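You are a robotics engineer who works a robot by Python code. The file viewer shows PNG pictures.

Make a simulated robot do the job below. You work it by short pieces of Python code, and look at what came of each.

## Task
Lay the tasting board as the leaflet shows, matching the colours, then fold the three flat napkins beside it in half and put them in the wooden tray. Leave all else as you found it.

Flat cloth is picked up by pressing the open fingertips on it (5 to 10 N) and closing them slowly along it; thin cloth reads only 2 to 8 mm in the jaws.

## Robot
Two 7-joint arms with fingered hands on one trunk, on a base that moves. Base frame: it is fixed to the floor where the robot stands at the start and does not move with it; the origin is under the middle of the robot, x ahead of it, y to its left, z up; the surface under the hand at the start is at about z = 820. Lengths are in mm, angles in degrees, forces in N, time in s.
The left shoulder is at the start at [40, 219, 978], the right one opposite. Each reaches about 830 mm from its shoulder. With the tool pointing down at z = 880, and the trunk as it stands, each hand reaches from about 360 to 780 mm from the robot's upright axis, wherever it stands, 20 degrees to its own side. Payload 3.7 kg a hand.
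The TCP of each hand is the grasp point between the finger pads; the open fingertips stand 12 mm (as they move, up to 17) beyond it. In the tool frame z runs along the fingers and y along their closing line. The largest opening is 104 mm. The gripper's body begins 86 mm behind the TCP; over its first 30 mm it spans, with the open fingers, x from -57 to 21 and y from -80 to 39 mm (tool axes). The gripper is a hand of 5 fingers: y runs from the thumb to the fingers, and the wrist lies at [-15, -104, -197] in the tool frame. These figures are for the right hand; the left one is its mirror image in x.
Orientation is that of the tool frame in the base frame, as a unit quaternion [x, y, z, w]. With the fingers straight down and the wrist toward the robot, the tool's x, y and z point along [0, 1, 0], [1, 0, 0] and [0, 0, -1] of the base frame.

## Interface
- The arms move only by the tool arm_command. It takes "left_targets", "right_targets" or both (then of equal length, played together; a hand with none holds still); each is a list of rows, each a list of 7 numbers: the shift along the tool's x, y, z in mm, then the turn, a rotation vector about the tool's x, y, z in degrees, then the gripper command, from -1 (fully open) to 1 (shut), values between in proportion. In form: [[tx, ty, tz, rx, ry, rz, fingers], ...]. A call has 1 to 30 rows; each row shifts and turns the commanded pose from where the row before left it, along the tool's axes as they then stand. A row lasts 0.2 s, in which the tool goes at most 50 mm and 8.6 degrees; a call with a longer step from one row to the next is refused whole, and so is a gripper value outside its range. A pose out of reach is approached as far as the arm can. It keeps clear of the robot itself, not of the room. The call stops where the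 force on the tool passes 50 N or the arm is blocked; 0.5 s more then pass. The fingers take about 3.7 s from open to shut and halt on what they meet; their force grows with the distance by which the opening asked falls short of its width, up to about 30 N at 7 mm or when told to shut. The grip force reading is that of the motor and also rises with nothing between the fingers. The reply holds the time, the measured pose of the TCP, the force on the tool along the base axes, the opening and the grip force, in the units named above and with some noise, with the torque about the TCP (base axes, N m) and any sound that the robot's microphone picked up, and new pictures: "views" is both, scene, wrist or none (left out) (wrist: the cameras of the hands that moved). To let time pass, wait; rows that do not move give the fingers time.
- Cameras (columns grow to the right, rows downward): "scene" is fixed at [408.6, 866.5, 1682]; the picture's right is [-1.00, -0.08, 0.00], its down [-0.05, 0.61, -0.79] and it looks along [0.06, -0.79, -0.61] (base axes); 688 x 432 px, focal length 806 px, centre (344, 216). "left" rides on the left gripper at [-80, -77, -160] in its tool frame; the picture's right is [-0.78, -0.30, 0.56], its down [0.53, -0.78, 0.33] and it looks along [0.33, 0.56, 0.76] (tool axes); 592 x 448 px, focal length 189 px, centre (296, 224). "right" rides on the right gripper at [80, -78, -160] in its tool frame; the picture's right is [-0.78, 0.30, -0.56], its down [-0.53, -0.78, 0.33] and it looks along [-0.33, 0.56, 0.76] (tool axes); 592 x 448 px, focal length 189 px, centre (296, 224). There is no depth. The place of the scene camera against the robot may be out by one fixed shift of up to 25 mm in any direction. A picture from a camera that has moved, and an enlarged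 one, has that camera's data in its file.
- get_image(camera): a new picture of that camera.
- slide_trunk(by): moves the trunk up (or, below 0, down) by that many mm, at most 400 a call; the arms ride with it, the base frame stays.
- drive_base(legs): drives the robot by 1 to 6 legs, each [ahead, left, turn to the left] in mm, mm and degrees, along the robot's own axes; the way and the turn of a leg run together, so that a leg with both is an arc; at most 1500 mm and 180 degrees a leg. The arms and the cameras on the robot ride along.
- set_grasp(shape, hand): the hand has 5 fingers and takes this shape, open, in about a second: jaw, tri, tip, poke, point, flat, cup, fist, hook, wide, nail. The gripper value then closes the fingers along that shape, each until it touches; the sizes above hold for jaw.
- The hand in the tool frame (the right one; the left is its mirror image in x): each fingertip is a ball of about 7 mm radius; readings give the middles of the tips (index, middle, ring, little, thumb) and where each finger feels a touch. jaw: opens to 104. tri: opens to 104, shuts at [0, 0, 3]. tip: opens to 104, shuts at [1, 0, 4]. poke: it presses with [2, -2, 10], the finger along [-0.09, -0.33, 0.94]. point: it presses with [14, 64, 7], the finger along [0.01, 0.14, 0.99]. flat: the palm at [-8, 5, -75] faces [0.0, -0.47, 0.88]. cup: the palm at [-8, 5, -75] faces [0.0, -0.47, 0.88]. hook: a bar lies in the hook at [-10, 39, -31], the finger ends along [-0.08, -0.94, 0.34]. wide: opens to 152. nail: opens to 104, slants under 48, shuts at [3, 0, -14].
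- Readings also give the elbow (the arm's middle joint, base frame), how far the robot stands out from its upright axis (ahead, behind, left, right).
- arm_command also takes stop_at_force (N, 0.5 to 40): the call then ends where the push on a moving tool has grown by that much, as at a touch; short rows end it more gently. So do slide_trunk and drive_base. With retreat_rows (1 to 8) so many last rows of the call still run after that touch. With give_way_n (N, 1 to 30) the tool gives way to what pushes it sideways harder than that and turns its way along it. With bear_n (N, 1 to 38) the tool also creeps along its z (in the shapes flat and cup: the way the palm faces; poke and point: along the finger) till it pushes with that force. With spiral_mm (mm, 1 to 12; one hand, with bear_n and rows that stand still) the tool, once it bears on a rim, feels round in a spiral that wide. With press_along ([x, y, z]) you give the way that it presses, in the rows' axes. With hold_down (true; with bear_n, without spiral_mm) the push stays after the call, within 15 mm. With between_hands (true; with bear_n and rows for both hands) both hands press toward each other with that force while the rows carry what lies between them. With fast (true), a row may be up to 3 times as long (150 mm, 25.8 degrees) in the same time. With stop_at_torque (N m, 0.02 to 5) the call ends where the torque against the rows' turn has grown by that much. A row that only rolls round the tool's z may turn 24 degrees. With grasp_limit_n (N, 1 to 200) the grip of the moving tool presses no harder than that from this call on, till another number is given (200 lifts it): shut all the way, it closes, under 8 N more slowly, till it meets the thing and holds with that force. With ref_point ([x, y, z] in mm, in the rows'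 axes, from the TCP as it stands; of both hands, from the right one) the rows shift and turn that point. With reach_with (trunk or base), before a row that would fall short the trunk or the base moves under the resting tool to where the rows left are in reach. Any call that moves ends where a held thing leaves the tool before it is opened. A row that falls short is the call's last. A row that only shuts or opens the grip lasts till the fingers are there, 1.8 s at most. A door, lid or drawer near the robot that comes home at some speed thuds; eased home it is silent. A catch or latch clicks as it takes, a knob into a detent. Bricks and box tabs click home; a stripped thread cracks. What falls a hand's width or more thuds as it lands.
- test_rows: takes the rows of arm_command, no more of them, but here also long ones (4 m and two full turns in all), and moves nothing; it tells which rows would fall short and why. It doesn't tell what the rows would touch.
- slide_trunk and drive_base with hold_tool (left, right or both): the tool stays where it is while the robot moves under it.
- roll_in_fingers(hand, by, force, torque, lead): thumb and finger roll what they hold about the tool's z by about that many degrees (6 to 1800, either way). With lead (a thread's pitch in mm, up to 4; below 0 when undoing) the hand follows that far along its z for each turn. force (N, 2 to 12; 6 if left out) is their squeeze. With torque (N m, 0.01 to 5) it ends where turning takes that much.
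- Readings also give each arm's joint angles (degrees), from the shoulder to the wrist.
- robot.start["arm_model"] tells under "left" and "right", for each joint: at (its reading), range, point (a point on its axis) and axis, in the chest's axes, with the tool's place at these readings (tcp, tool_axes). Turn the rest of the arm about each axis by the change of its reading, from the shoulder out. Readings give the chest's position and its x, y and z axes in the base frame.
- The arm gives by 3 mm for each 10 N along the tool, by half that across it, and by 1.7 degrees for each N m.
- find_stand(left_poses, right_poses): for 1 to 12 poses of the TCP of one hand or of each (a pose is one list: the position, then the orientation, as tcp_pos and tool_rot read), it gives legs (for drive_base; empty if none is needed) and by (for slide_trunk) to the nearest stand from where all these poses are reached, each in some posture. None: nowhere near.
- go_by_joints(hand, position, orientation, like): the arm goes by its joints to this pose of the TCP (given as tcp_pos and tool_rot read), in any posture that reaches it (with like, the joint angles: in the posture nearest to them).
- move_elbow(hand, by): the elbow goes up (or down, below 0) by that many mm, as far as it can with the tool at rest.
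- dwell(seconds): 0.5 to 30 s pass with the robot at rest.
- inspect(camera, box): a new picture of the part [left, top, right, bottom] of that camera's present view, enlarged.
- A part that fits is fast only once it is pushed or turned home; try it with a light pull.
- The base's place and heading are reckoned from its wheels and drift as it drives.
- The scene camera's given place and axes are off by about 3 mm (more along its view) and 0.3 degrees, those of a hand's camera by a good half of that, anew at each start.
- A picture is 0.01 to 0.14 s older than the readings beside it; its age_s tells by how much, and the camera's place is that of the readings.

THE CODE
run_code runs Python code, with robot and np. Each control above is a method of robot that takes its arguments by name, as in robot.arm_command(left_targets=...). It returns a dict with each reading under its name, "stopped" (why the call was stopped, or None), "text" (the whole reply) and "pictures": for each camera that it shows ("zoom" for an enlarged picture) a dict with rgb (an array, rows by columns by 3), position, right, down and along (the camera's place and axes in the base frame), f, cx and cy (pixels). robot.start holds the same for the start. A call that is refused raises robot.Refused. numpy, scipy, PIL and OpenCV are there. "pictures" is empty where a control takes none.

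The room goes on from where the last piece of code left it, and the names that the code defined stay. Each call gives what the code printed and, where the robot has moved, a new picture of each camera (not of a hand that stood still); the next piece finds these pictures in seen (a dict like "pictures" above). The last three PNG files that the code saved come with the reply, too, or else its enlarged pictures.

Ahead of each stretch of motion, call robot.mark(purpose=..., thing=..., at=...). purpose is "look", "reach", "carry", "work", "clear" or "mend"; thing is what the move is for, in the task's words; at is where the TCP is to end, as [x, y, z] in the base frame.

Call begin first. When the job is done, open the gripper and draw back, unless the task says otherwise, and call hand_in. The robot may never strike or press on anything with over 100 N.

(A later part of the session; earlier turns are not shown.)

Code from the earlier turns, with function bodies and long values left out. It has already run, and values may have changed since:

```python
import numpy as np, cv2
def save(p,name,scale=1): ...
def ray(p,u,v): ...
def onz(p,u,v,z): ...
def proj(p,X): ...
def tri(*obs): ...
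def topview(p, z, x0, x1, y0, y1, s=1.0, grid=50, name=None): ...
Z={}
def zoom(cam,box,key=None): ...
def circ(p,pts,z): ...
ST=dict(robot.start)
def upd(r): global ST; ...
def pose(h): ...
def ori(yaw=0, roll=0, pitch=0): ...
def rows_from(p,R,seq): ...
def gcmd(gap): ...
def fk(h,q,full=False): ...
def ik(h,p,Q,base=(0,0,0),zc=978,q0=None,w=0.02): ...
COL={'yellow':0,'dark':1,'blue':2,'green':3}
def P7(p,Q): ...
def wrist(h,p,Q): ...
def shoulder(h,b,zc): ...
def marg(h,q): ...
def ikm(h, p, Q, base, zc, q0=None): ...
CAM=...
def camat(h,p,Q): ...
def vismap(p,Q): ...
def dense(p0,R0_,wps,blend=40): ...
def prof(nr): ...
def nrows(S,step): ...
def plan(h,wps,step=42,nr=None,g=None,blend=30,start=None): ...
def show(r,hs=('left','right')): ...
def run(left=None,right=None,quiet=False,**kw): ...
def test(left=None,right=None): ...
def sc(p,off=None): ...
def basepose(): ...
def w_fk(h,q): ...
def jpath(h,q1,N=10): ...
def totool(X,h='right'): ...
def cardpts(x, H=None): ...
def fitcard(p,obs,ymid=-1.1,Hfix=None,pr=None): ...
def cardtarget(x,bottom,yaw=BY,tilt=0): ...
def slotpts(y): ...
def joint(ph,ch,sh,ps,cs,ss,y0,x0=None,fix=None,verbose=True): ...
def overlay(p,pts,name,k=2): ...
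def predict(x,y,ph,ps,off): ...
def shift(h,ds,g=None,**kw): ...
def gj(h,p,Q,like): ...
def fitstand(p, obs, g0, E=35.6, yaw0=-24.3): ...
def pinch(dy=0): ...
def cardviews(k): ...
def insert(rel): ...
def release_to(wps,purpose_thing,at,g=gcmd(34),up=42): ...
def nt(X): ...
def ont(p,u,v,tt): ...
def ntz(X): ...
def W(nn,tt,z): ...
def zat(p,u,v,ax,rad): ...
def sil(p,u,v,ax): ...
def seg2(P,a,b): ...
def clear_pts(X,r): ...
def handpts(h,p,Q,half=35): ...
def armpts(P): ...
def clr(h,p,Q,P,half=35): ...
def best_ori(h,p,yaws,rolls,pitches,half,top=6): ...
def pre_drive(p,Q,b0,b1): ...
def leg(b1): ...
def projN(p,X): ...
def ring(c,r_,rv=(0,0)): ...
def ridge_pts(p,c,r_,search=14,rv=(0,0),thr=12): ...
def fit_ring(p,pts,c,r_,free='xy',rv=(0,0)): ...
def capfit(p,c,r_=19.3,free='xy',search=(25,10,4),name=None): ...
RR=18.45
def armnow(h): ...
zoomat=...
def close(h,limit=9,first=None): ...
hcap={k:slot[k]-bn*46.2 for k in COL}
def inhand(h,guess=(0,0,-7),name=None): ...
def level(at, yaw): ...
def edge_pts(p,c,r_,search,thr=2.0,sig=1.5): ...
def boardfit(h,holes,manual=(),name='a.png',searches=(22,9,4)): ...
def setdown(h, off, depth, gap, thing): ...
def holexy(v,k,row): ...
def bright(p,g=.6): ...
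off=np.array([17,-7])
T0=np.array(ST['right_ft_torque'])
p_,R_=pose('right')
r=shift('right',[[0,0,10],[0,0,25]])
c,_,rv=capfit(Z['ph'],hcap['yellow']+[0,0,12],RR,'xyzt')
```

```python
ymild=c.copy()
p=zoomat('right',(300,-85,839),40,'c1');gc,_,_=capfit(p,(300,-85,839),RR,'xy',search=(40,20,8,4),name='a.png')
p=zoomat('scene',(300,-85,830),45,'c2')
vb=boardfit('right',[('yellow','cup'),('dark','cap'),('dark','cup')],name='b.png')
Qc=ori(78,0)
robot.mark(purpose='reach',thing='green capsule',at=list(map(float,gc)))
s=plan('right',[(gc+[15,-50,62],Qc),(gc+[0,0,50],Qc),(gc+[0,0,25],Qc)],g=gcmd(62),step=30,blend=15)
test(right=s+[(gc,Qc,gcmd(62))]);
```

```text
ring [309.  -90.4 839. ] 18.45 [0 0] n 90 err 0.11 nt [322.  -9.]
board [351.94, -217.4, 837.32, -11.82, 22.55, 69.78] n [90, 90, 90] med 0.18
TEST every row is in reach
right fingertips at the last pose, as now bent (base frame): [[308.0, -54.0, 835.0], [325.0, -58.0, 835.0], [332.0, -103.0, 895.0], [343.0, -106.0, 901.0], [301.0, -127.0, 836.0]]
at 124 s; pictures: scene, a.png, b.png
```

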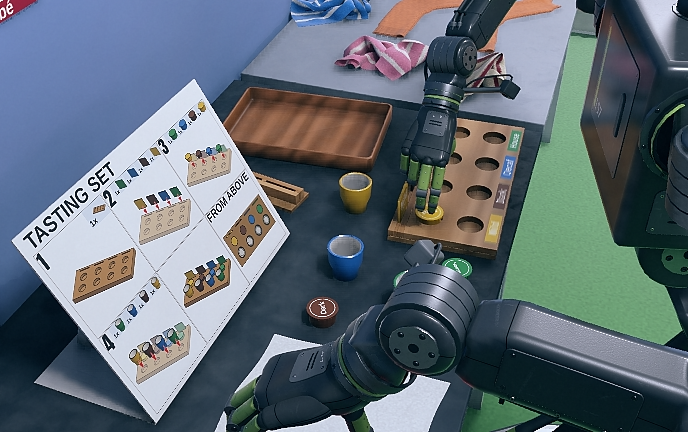

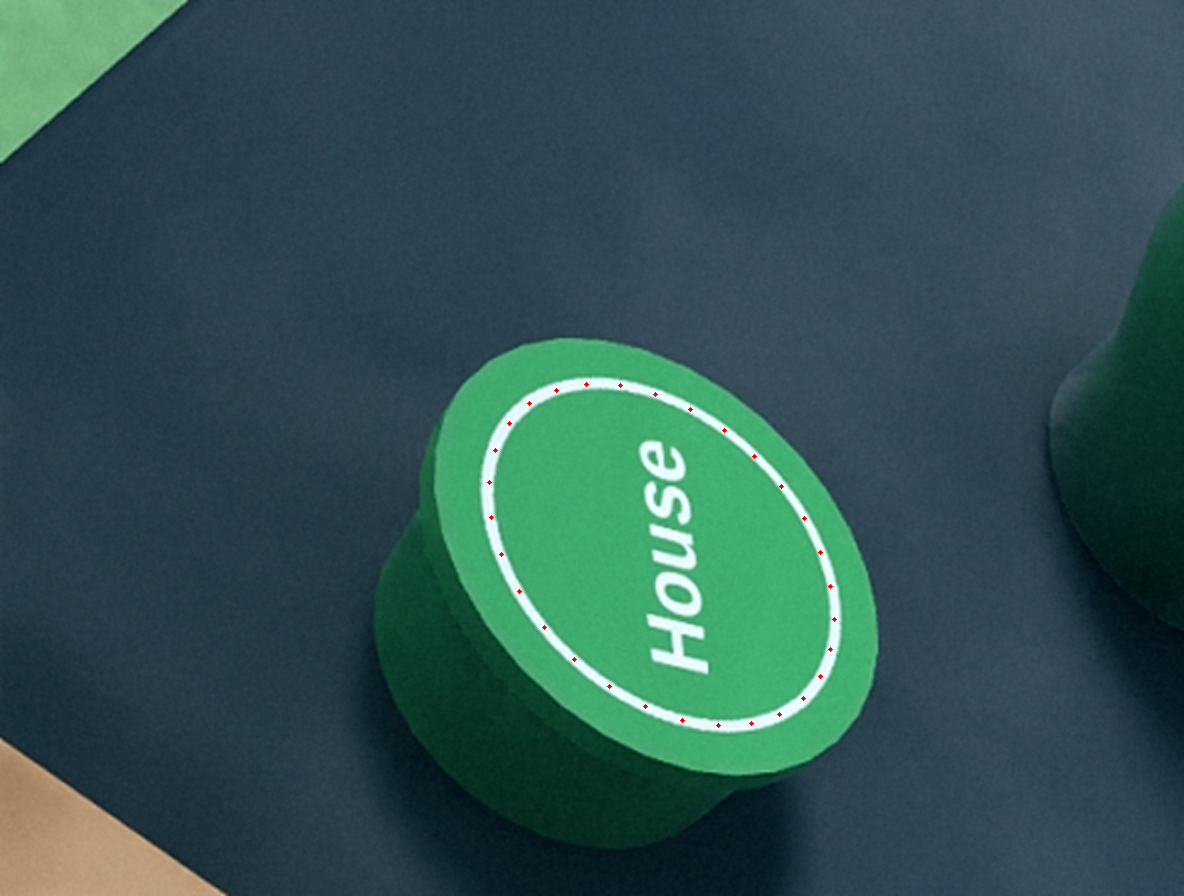

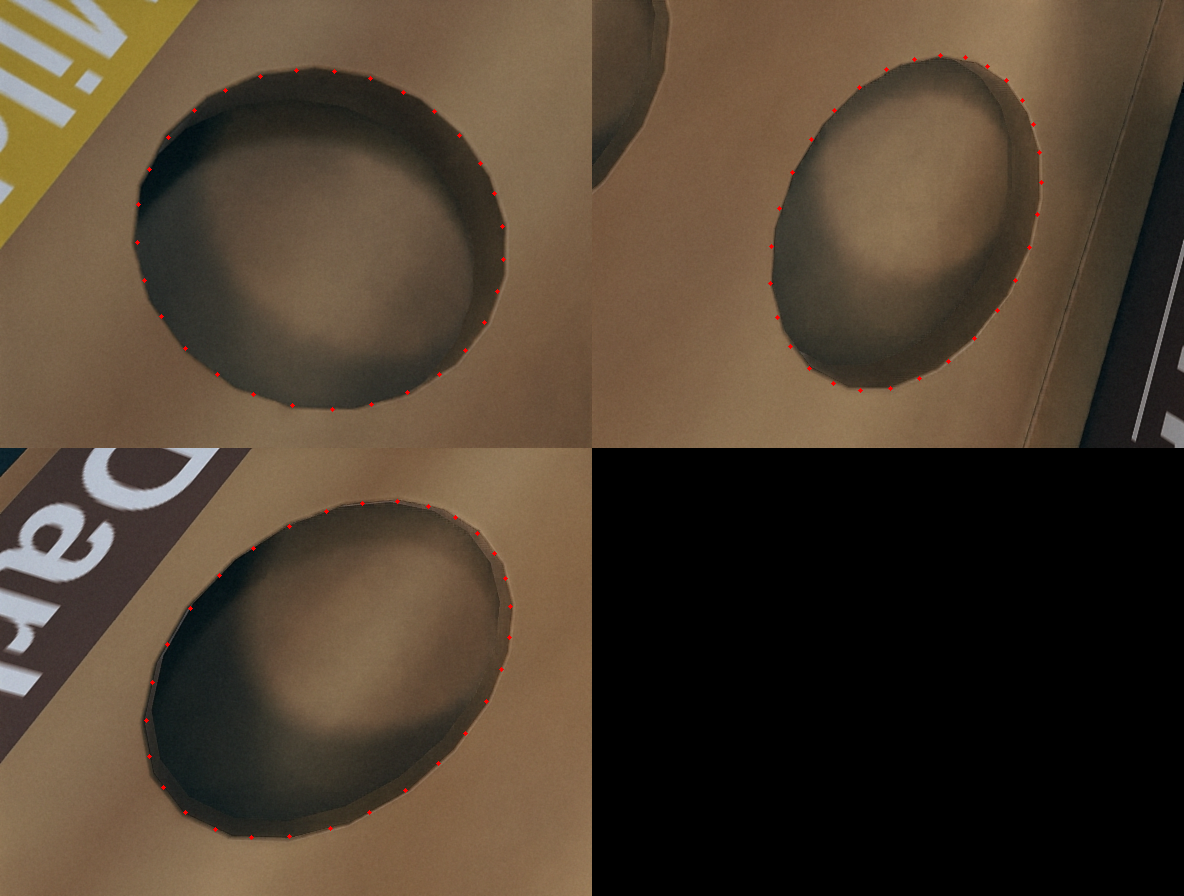

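```python
def pickcap(h,c0,Q,thing,limit=10):
    p=zoomat(h,c0,50,'c1');c,_,_=capfit(p,c0,RR,'xyz',name='a.png')
    if np.linalg.norm(c-c0)>12:print('unexpected');return None
    tgt=c+[0,0,-2.7]-Q.apply([0,0,3.4])*[1,1,0]
    r=run(**{h:plan(h,[(tgt,Q)],nr=3)},stop_at_force=5)
    if r['stopped']:return None
    r=close(h,limit)
    return inhand(h,name='b.png')
r=run(right=s)
res=pickcap('right',gc,Qc,'green capsule')
```

```text
t 126.0 stopped None
right [309.1 -90.5 863.4] ypr [78.   0.1  0. ] F [0.1, 0.2, 0.1] gap 60.3 gf 0.1 q [69.2, 50.2, -108.9, 134.9, 42.6, -40.7, 20.4] elb [292.0, -479.1, 1142.0]
base [45.7, -26.7, -0.0] chest [50.9, -27.9, 1224.3]
right joints allow a turn about the tool's z of: [80.0, -250.0]
ring [307.3 -89.7 841.6] 18.45 [0 0] n 90 err 0.01 nt [320.  -9.]
t 127.6 stopped None
right [307.3 -88.9 839.2] ypr [78.  0.  0.] F [0.0, 0.1, 0.1] gap 60.3 gf 0.1 q [65.3, 49.2, -109.3, 132.0, 38.7, -39.0, 20.4] elb [289.0, -475.0, 1126.0]
base [45.7, -26.7, -0.0] chest [50.9, -27.7, 1224.2]
right joints allow a turn about the tool's z of: [90.0, -30.0]
t 129.7 stopped None
right [307.4 -89.  839.3] ypr [78.  0.  0.] F [0.4, 0.1, 0.4] gap 36.0 gf 8.4 q [65.3, 49.2, -109.3, 132.0, 38.7, -39.1, 20.4] elb [289.0, -475.0, 1126.0]
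base [45.7, -26.7, -0.0] chest [50.9, -27.7, 1224.2]
left_mean force: [-0.23, 0.13, -0.16]|right_mean force: [0.03, 0.11, 0.08]|right_touch: [[6.5, 19.0, 0.9], [-6.2, 18.3, 1.6], -, -, [-0.4, -22.3, -1.2]]|right joints allow a turn about the tool's z of: [90.0, -30.0]
[[8.8, 22.7, 3.9], [-8.1, 23.8, 3.4], [-25.5, -5.5, -62.8], [-35.4, -7.3, -68.4], [0.1, -26.7, 2.8]]
in hand: top [-1.3 -0.8 -6.9] axis [0.043, -0.046, 0.998] n 82 err 0.02
at 130 s; pictures: scene, right, a.png, b.png
```

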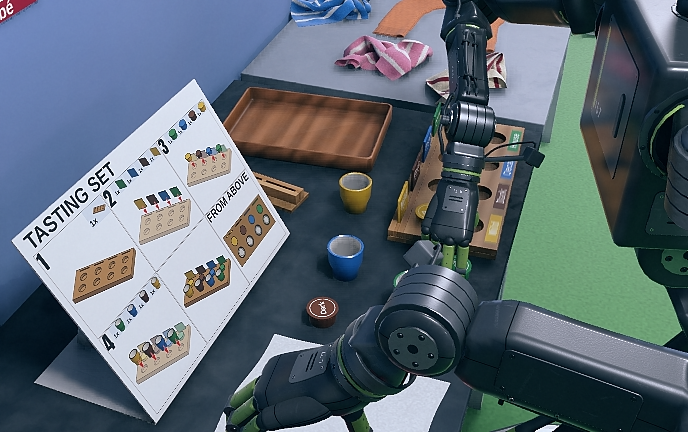

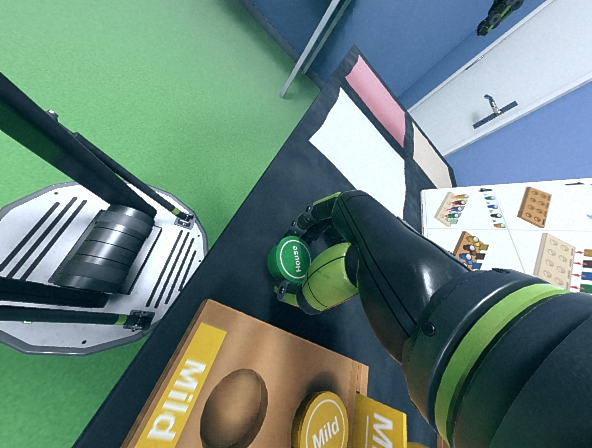

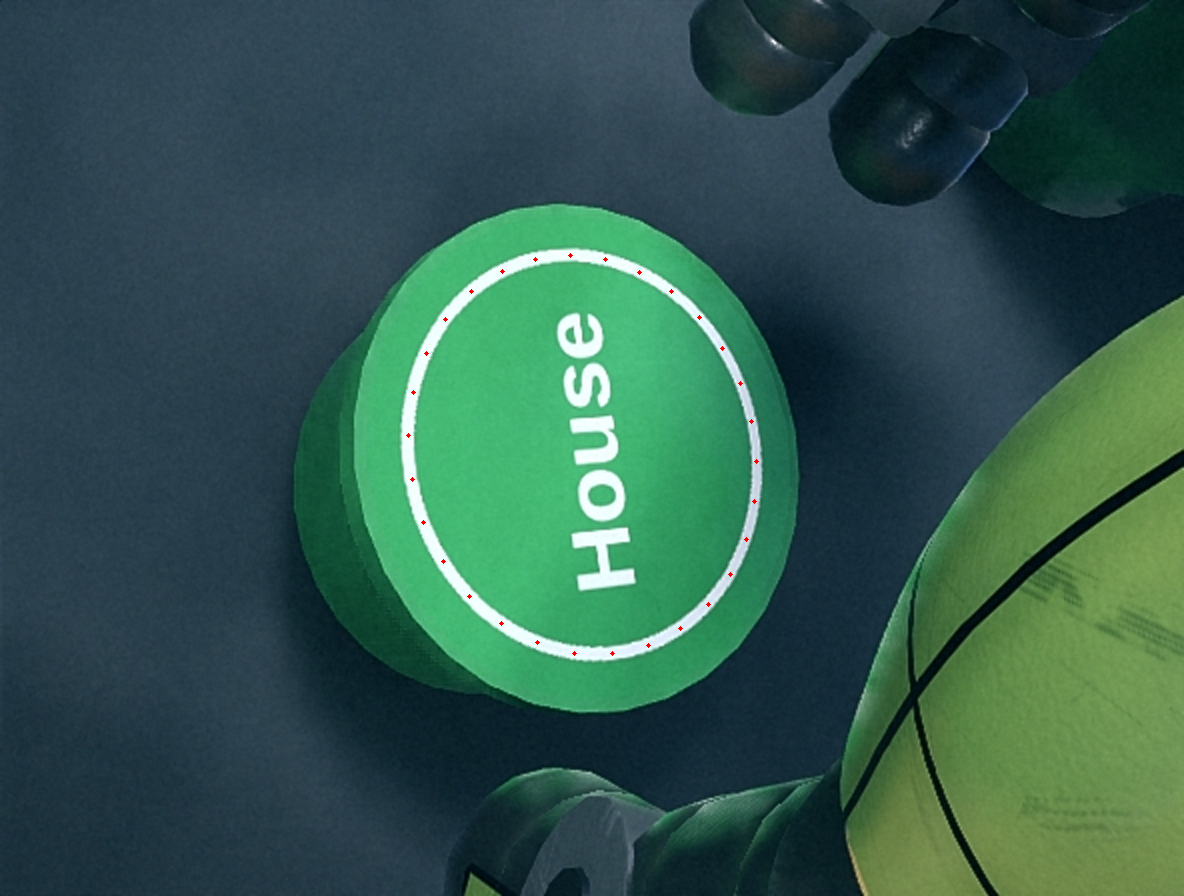

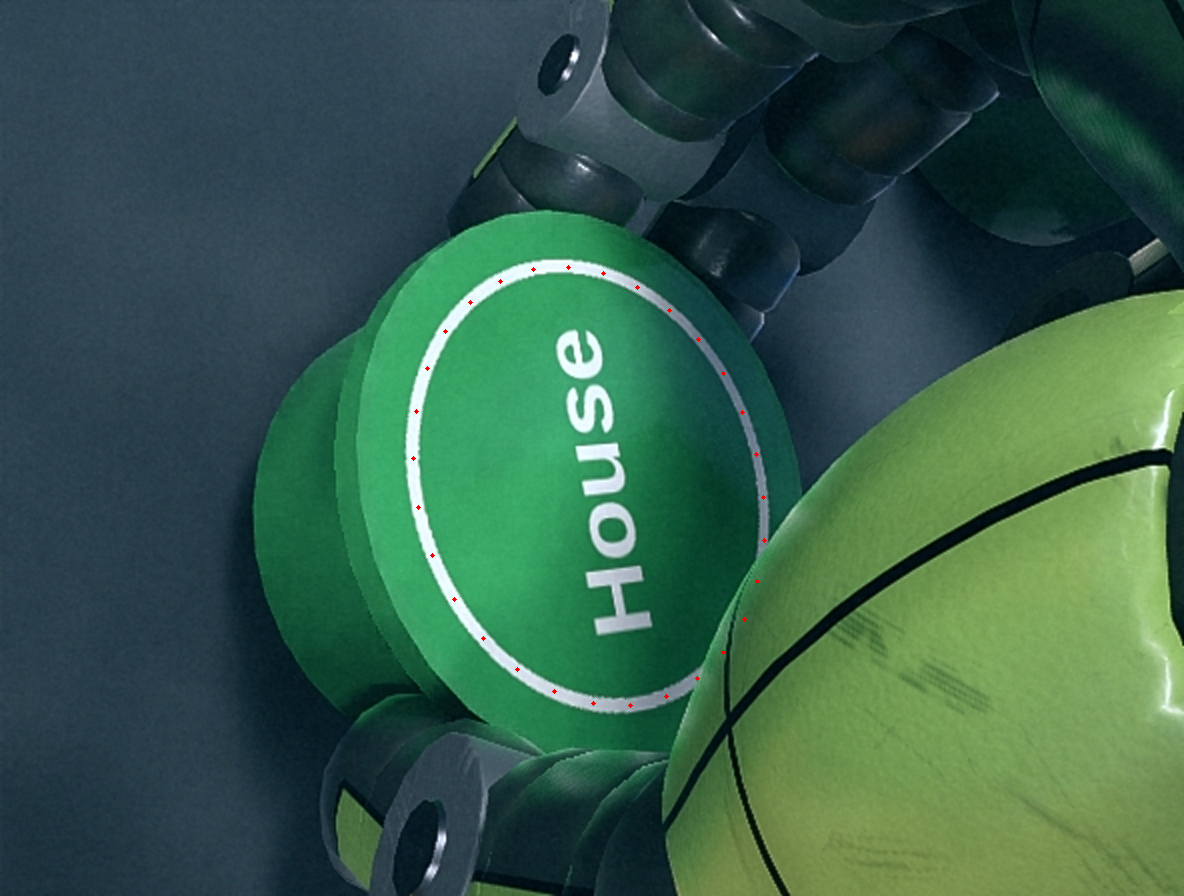

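```python
ct,at=res
def capfoot(h,ct,at,k=1.014):
    cam=CAM[h][0];c2=cam+(ct-cam)*k
    return c2+at*22.5
hcap={k:holexy(vb,k,'cap') for k in COL};hcup={k:holexy(vb,k,'cup') for k in COL}
def hovercap(h,k,yaw,via,ct,at,hgt=7):
    Qp=level(at,yaw);pT=hcap[k]+[0,0,hgt]-Qp.apply(capfoot(h,ct,at))
    s=plan(h,via+[(pT+[0,0,35],Qp),(pT,Qp)],step=38,blend=16)
    if 'every row' in test(**{h:s})['text']:
        return run(**{h:s})
robot.mark(purpose='carry',thing='green capsule',at=list(map(float,hcap['green']+[0,0,17])))
p_,R_=pose('right')
r=hovercap('right','green',78,[(p_+[0,0,60],R_)],ct,at)
zoomat('right',hcap['green']+[0,0,10],50,'ph')
vb2=boardfit('right',[('green','cup'),('blue','cap'),('blue','cup')],name='a.png')
ct,at=inhand('right');p_,R_=pose('right');bot=p_+R_.apply(capfoot('right',ct,at));off=bot-holexy(vb2,'green','cap');print('foot - hole',off)
overlay(Z['ph'],np.r_[ring(holexy(vb2,'green','cap'),22.5)[::3],ring(bot,20.4)[::3]],'b.png')
```

```text
TEST every row is in reach
right fingertips at the last pose, as now bent (base frame): [[287.0, -472.0, 858.0], [304.0, -476.0, 860.0], [311.0, -510.0, 925.0], [321.0, -514.0, 931.0], [286.0, -523.0, 857.0]]
t 133.2 stopped None
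right [ 290.4 -497.1  861.7] ypr [78.  -2.6 -2.7] F [-0.1, 0.0, -0.1] gap 35.4 gf 9.9 q [92.1, 104.2, -124.3, 95.8, 132.1, -60.9, -110.4] elb [28.8, -560.1, 1211.9]
base [45.7, -26.7, -0.0] chest [50.2, -29.2, 1224.5]
right_touch: [[7.4, 20.2, 0.9], [-6.8, 19.5, 2.1], -, -, [-1.1, -21.2, 0.0]]|right joints allow a turn about the tool's z of: [70.0, -120.0]
board [350.62, -216.16, 835.19, -11.84, 22.69, 70.63] n [90, 69, 90] med 0.17
in hand: top [-1.9  0.  -6.8] axis [0.033, -0.056, 0.998] n 82 err 0.03
foot - hole [ 1.5 -1.9  8.8]
at 133 s; pictures: scene, right, a.png, b.png
```

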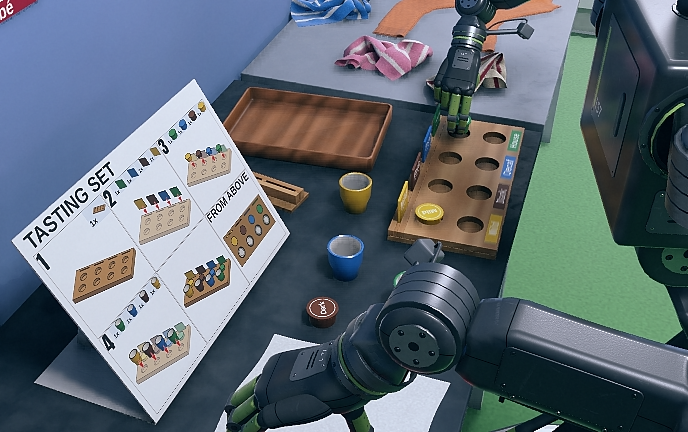

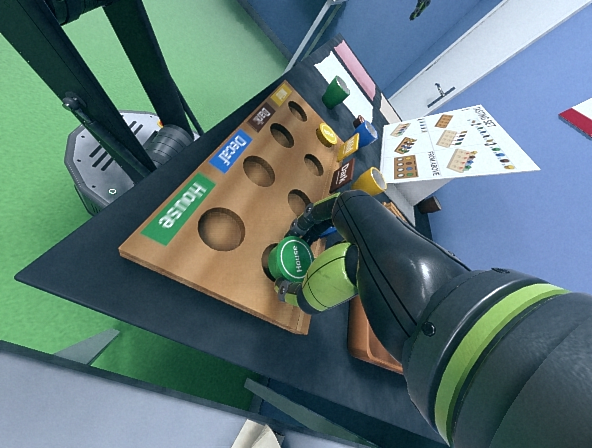

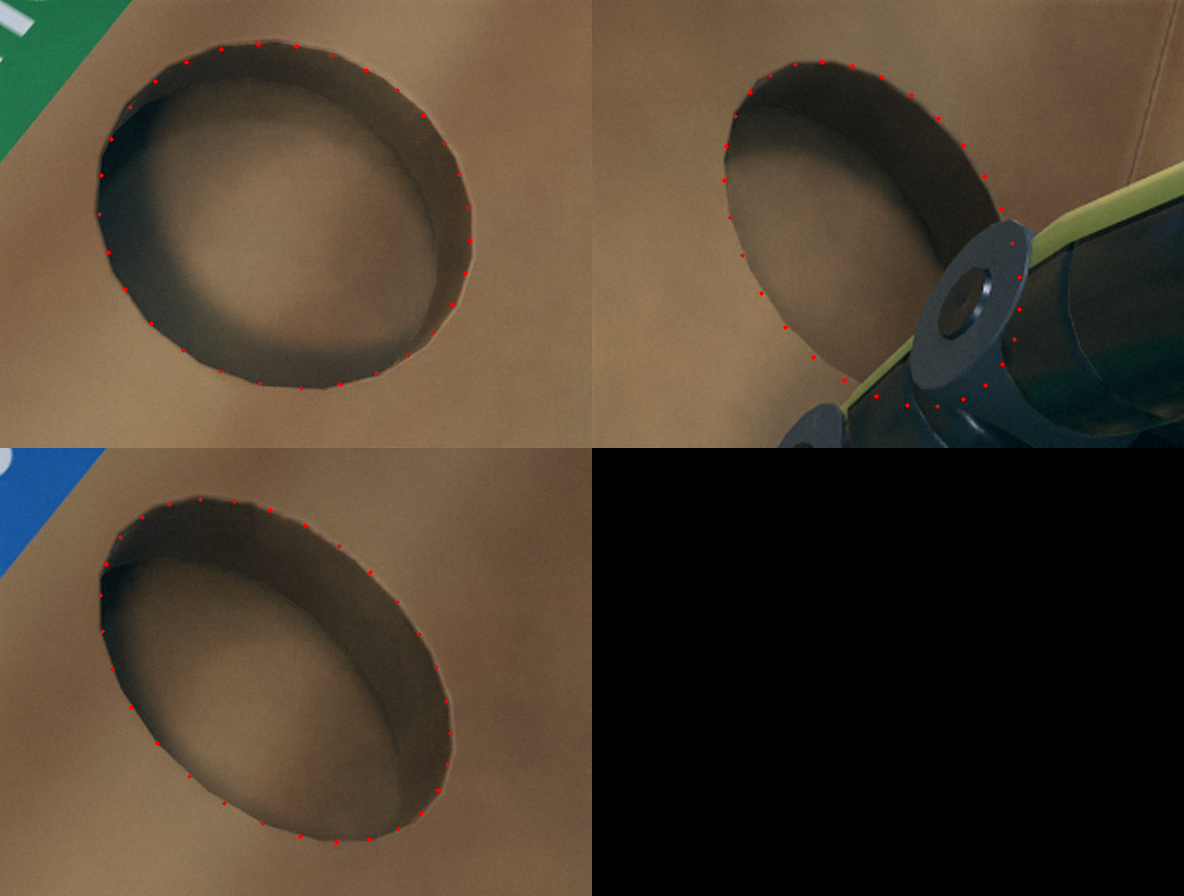

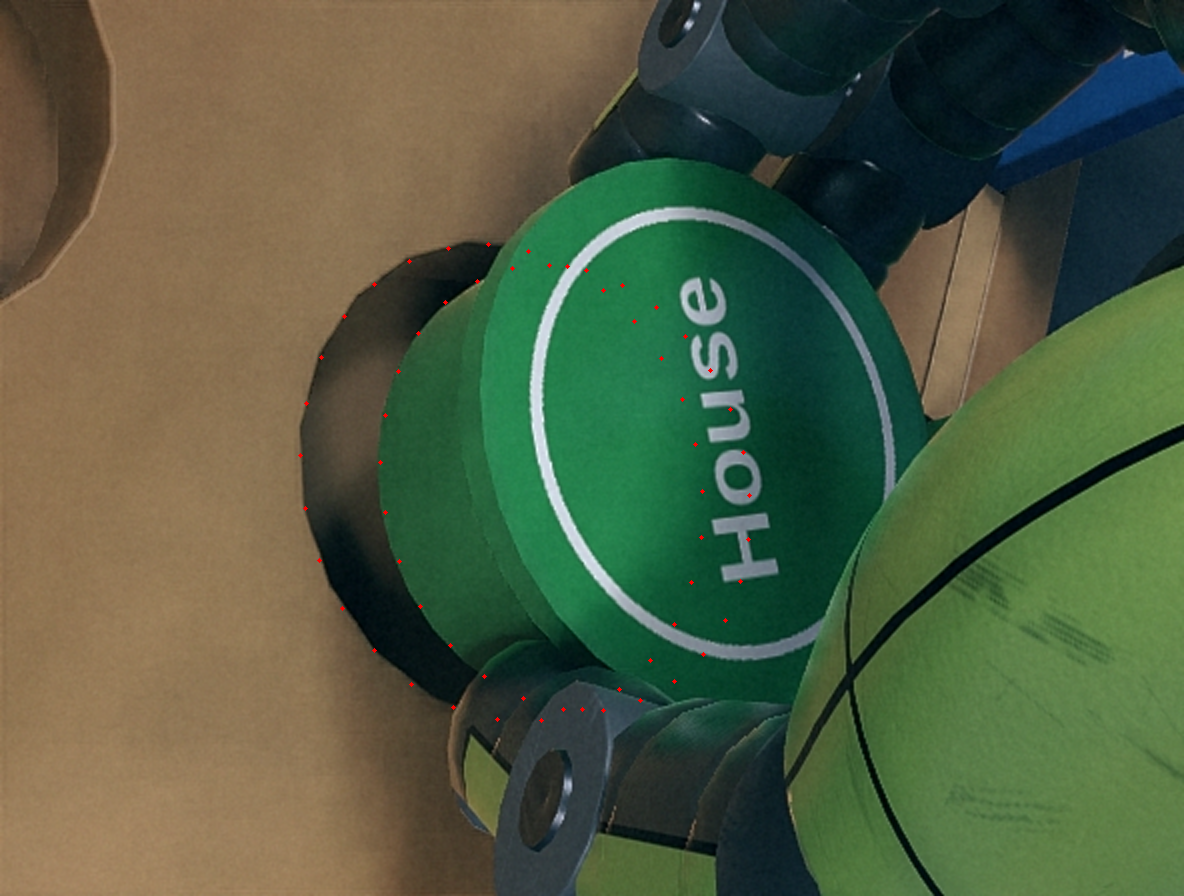

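```python
r=shift('right',[[-2.3,1.4,-2.5],[0,0,-2.5],[0,0,-2],[0,0,-1.5],[0,0,-1.5],[0,0,-1.5],[0,0,-1.5]],stop_at_force=2.5)
p=zoomat('right',hcap['green']+[0,0,10],50,'ph');save(bright(p,.7),'a.png',2)
```

```text
t 134.8 stopped stopped in row 6 (right hand): the force on the tool changed by as much as was asked; the commanded pose now lies on the row's line, as far along as the tool got
right [ 288.6 -496.2  853.9] ypr [78.  -2.6 -2.6] F [-0.1, -0.1, -0.4] gap 35.7 gf 10.3 q [91.8, 103.6, -125.8, 95.5, 132.9, -59.5, -111.6] elb [32.0, -559.8, 1212.1]
base [45.7, -26.7, -0.0] chest [50.1, -29.3, 1224.5]
right_touch: [[7.3, 20.5, 1.1], [-7.4, 18.7, 1.1], -, -, [-1.3, -20.2, 0.9]]|right joints allow a turn about the tool's z of: [110.0, -120.0]
at 135 s; pictures: scene, right, a.png
```

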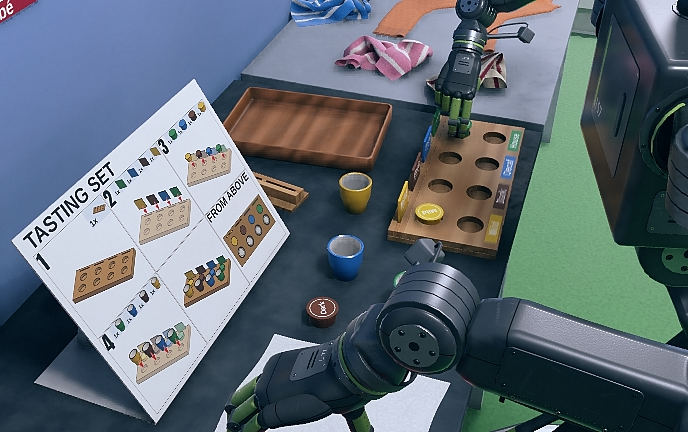

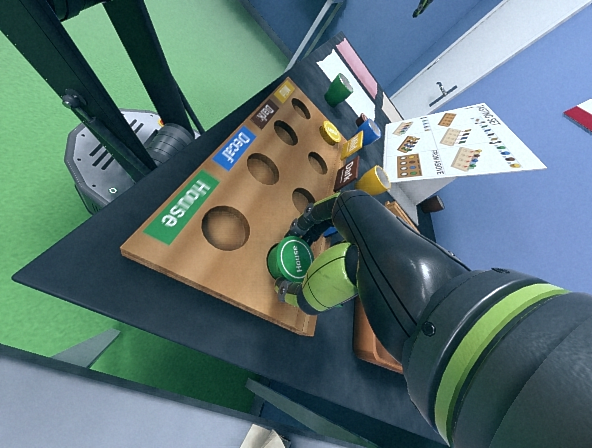

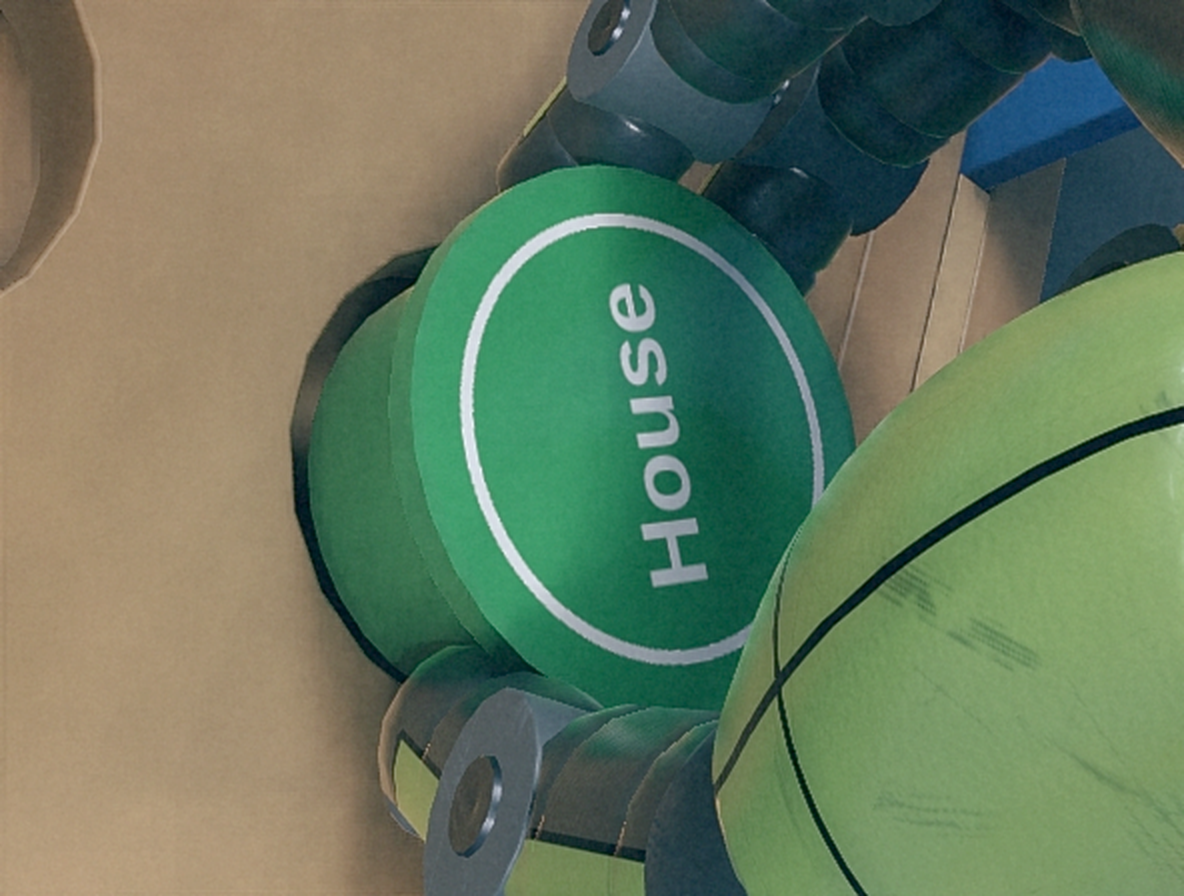

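```python
robot.mark(purpose='clear',thing='green capsule',at=list(map(float,pose('right')[0]+[0,0,40])))
r=shift('right',[[0,0.5,0.5],[0,0,0]],g=gcmd(58))
p_,R_=pose('right')
dc=np.array([509,18,841.])
robot.mark(purpose='reach',thing='dark capsule',at=list(map(float,dc)))
s=plan('right',[(p_+[0,0,45],R_),((330,-380,935),ori(78)),(dc+[-10,-40,95],Qc),(dc+[0,0,60],Qc),(dc+[0,0,25],Qc)],g=gcmd(62),step=42,blend=20)
if 'every row' in test(right=s)['text']:
    r=run(right=s)
    zoomat('scene',hcap['green']+[0,0,10],45,'ps')
    res=pickcap('right',dc,Qc,'dark capsule');save(Z['ps'],'c.png')
```

```text
t 136.4 stopped None
right [ 288.3 -495.4  854.6] ypr [78.  -2.7 -2.6] F [-0.2, 0.3, -0.1] gap 57.4 gf 0.1 q [91.8, 103.8, -125.6, 95.7, 132.7, -59.5, -111.5] elb [31.2, -560.1, 1212.0]
base [45.7, -26.7, -0.0] chest [50.1, -29.2, 1224.5]
right joints allow a turn about the tool's z of: [110.0, -120.0]
TEST every row is in reach
right fingertips at the last pose, as now bent (base frame): [[509.0, 55.0, 862.0], [527.0, 51.0, 862.0], [533.0, 6.0, 922.0], [545.0, 2.0, 928.0], [502.0, -19.0, 864.0]]
t 140.4 stopped None
right [510.5  18.6 865.8] ypr [78.2  0.2 -0.4] F [-0.1, -0.2, -0.1] gap 60.0 gf 0.1 q [81.2, 20.3, -107.8, 87.4, 91.5, -32.1, -14.4] elb [389.9, -339.2, 1171.1]
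base [45.7, -26.7, -0.0] chest [52.0, -26.7, 1222.9]
right joints allow a turn about the tool's z of: [0.0, -90.0]
ring [508.1  15.5 840.7] 18.45 [0 0] n 90 err 0.04 nt [488. 144.]
t 142.6 stopped None
right [507.8  13.9 838.2] ypr [77.6  0.1  0.2] F [-0.1, -0.3, -0.3] gap 60.0 gf 0.1 q [78.9, 19.5, -109.9, 85.4, 89.9, -29.6, -14.4] elb [387.9, -335.0, 1160.0]
base [45.7, -26.7, -0.0] chest [52.3, -26.8, 1224.7]
right joints allow a turn about the tool's z of: [0.0, -90.0]
t 144.7 stopped None
right [507.6  14.1 838.1] ypr [77.7  0.1  0.1] F [0.0, -0.1, 0.0] gap 35.7 gf 9.8 q [78.8, 19.5, -109.9, 85.4, 89.9, -29.6, -14.4] elb [387.9, -335.0, 1160.0]
base [45.7, -26.7, -0.0] chest [52.3, -26.8, 1224.7]
left_mean force: [-0.54, 0.25, 0.0]|right_mean force: [0.02, -0.11, 0.0]|right_touch: [[6.8, 19.2, 1.5], [-7.7, 18.0, 2.6], -, -, [-0.6, -20.3, 0.6]]|right joints allow a turn about the tool's z of: [0.0, -90.0]
[[9.4, 23.5, 3.7], [-9.4, 22.4, 3.6], [-23.9, -7.0, -62.9], [-35.9, -7.5, -68.2], [-0.4, -25.7, 1.8]]
in hand: top [-1.9 -0.3 -7.4] axis [0.068, -0.052, 0.996] n 84 err 0.03
at 145 s; pictures: scene, right, a.png, b.png, c.png
```

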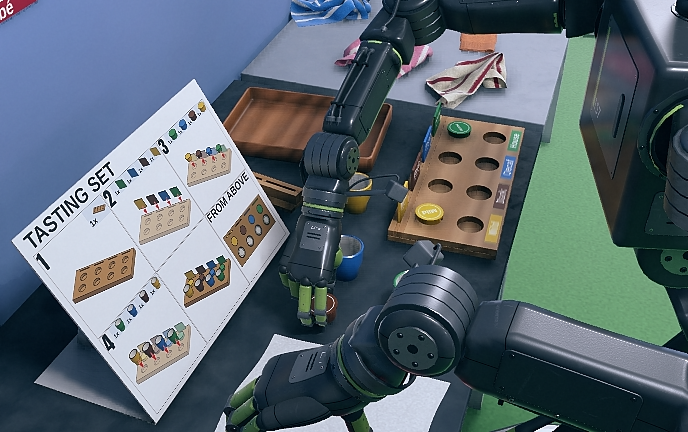

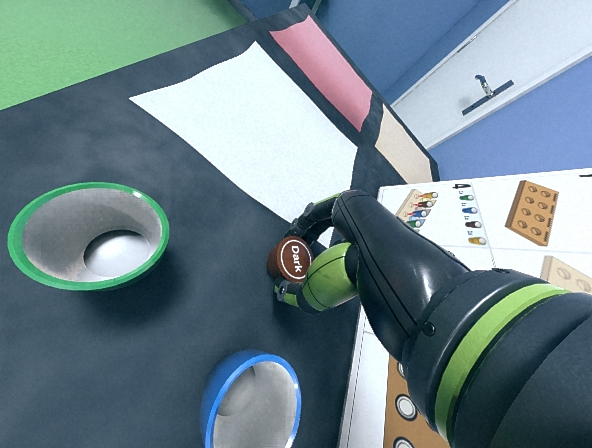

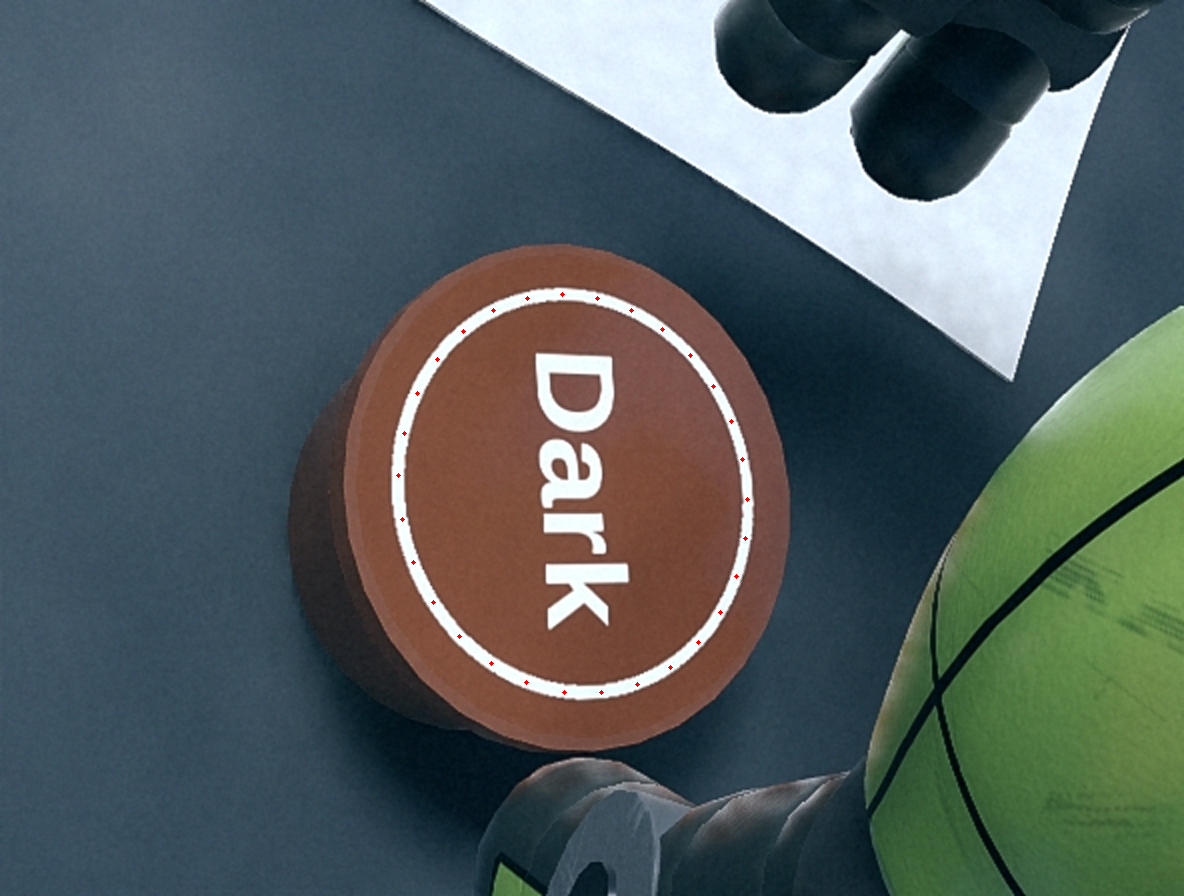

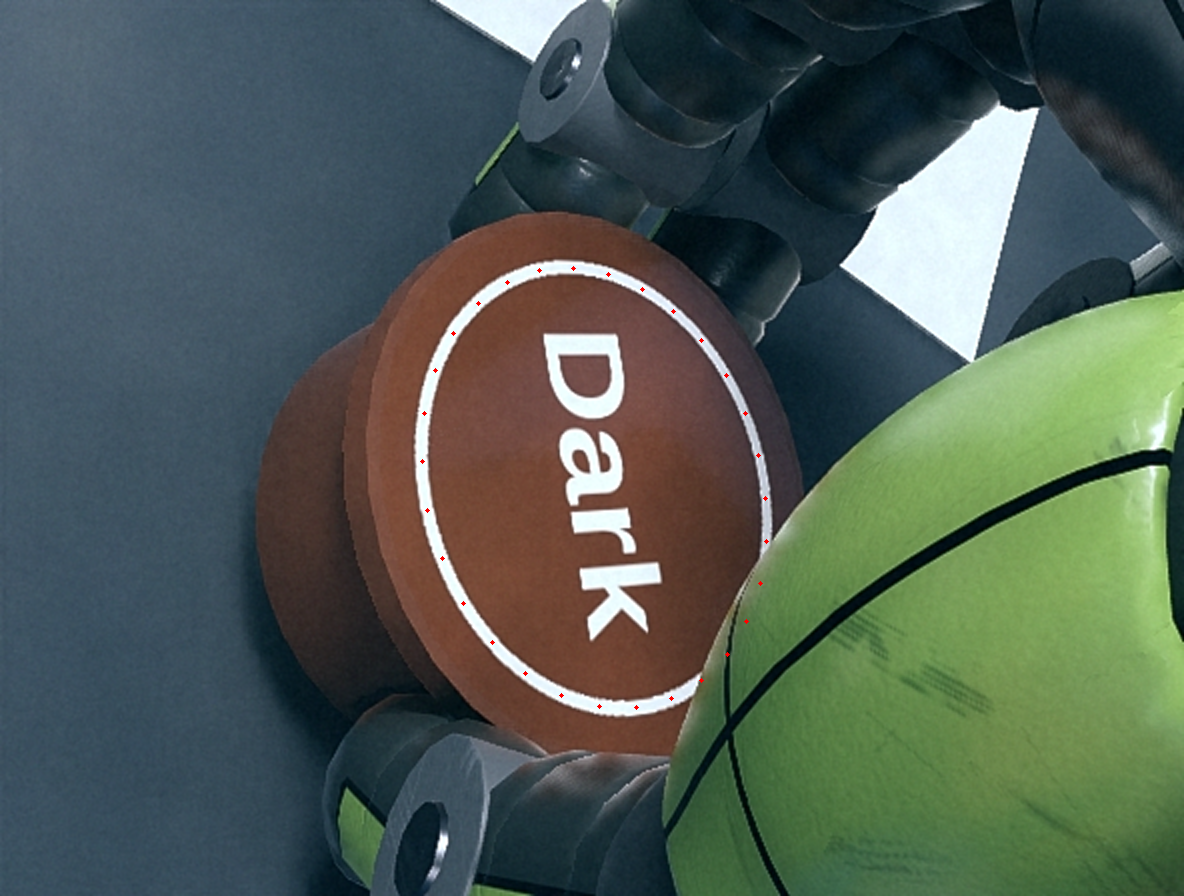

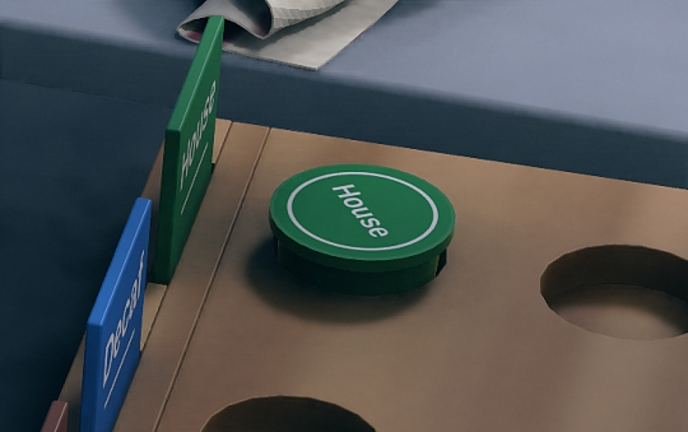

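```python
ct,at=res
robot.mark(purpose='carry',thing='dark capsule',at=list(map(float,hcap['dark']+[0,0,17])))
p_,R_=pose('right')
hcap['dark']=hcap['dark']+[-1,0.5,0]
r=hovercap('right','dark',78,[(p_+[0,0,85],R_),((400,-140,935),Qc),((335,-290,925),Qc)],ct,at)
def capoff(h,k,holes):
    zoomat(h,hcap[k]+[0,0,10],50,'ph')
    v=boardfit(h,holes,name='a.png')
    ct,at=inhand(h);p_,R_=pose(h);bot=p_+R_.apply(capfoot(h,ct,at));off=bot-holexy(v,k,'cap');print('foot - hole',off)
    overlay(Z['ph'],np.r_[ring(holexy(v,k,'cap'),22.5)[::3],ring(bot,20.4)[::3]],'b.png');return off,v
off,vb3=capoff('right','dark',[('dark','cup'),('blue','cap'),('blue','cup'),('yellow','cup')])
```

```text
TEST every row is in reach
right fingertips at the last pose, as now bent (base frame): [[325.0, -285.0, 861.0], [343.0, -289.0, 861.0], [346.0, -324.0, 926.0], [357.0, -327.0, 933.0], [324.0, -335.0, 860.0]]
t 148.8 stopped None
right [ 329.3 -309.9  862.8] ypr [78.2 -3.9 -2.5] F [0.0, 0.0, -0.4] gap 34.2 gf 9.9 q [82.7, 90.1, -120.7, 123.3, 109.3, -31.5, -71.3] elb [106.0, -565.1, 1214.0]
base [45.7, -26.7, -0.0] chest [50.2, -28.6, 1225.8]
right_touch: [[7.0, 18.4, 2.6], [-6.7, 17.5, 2.5], -, -, [0.0, -20.8, 1.7]]|right joints allow a turn about the tool's z of: [20.0, -200.0]
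board [351.5, -217.9, 836.89, -11.82, 22.61, 70.21] n [90, 90, 90, 90] med 0.16
in hand: top [-1.3 -0.3 -7.1] axis [0.06, -0.051, 0.997] n 82 err 0.02
foot - hole [-0.4  0.9  8.6]
at 149 s; pictures: scene, right, a.png, b.png
```

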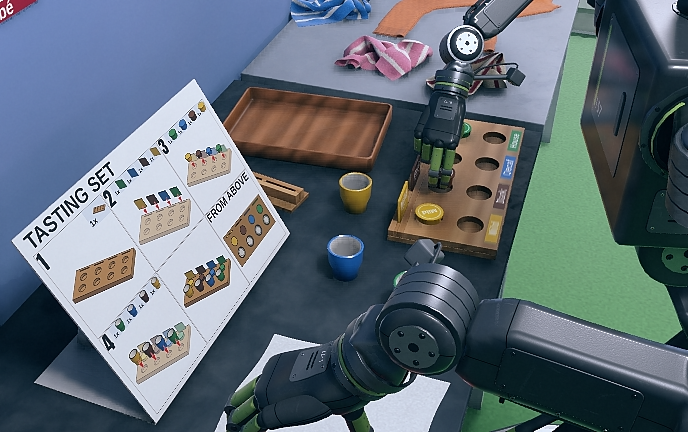

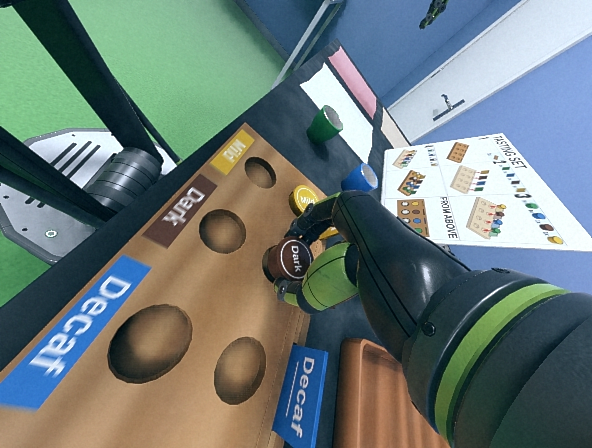

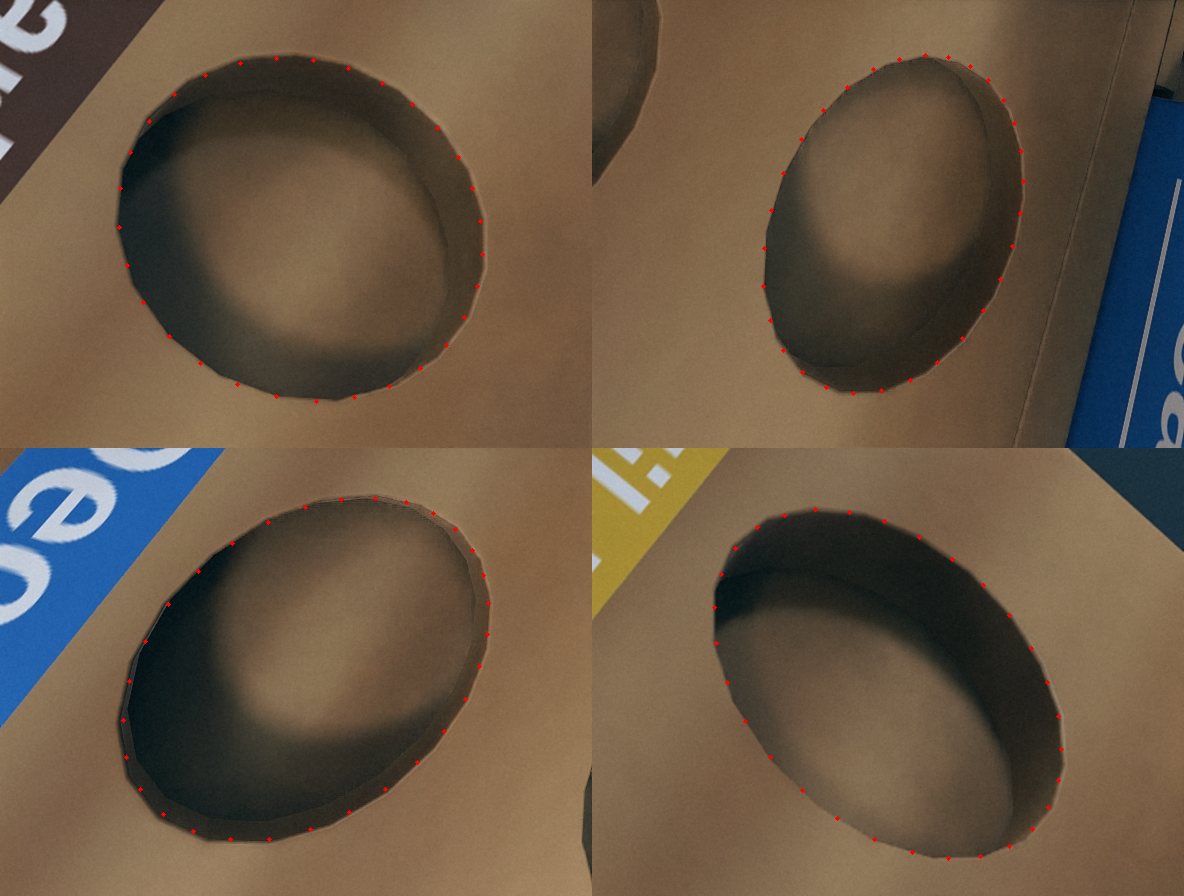

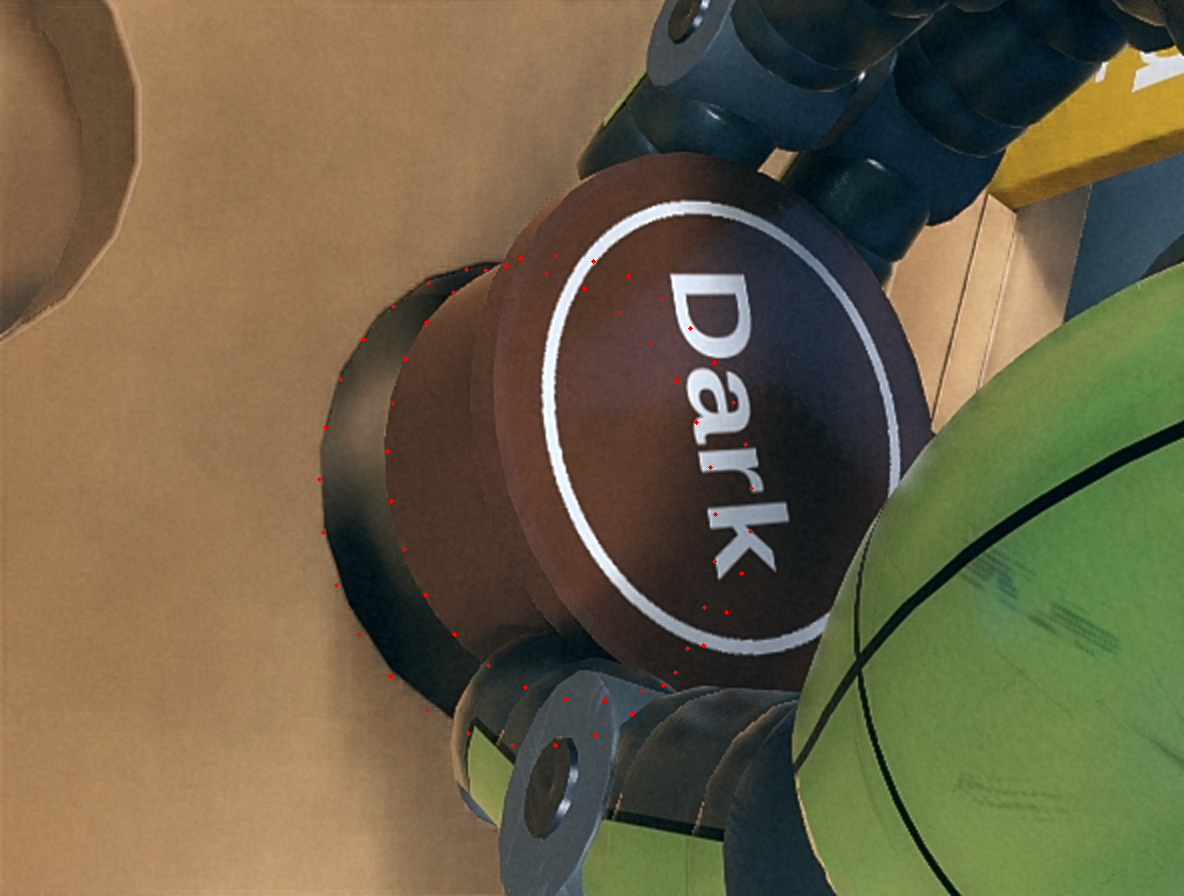

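```python
r=shift('right',[[0.2,-0.5,-2.5],[0,0,-2.5],[0,0,-2],[0,0,-1.5],[0,0,-1.5],[0,0,-1.5],[0,0,-1.5]],stop_at_force=2.5)
p=zoomat('right',hcap['dark']+[0,0,10],50,'ph');save(bright(p,.7),'a.png',2)
```

```text
t 150.6 stopped stopped in row 7 (right hand): the force on the tool changed by as much as was asked; the commanded pose now lies on the row's line, as far along as the tool got
right [ 328.7 -310.   854.4] ypr [78.2 -3.9 -2.5] F [-0.1, -0.3, -0.1] gap 34.2 gf 9.9 q [81.5, 89.1, -121.3, 122.4, 109.9, -29.9, -72.5] elb [111.1, -565.0, 1213.0]
base [45.7, -26.7, -0.0] chest [50.3, -28.7, 1225.8]
right_touch: [[7.4, 18.9, 2.0], [-6.5, 17.1, 3.2], -, -, [0.1, -21.7, 0.8]]|right joints allow a turn about the tool's z of: [10.0, -200.0]
at 151 s; pictures: scene, right, a.png
```

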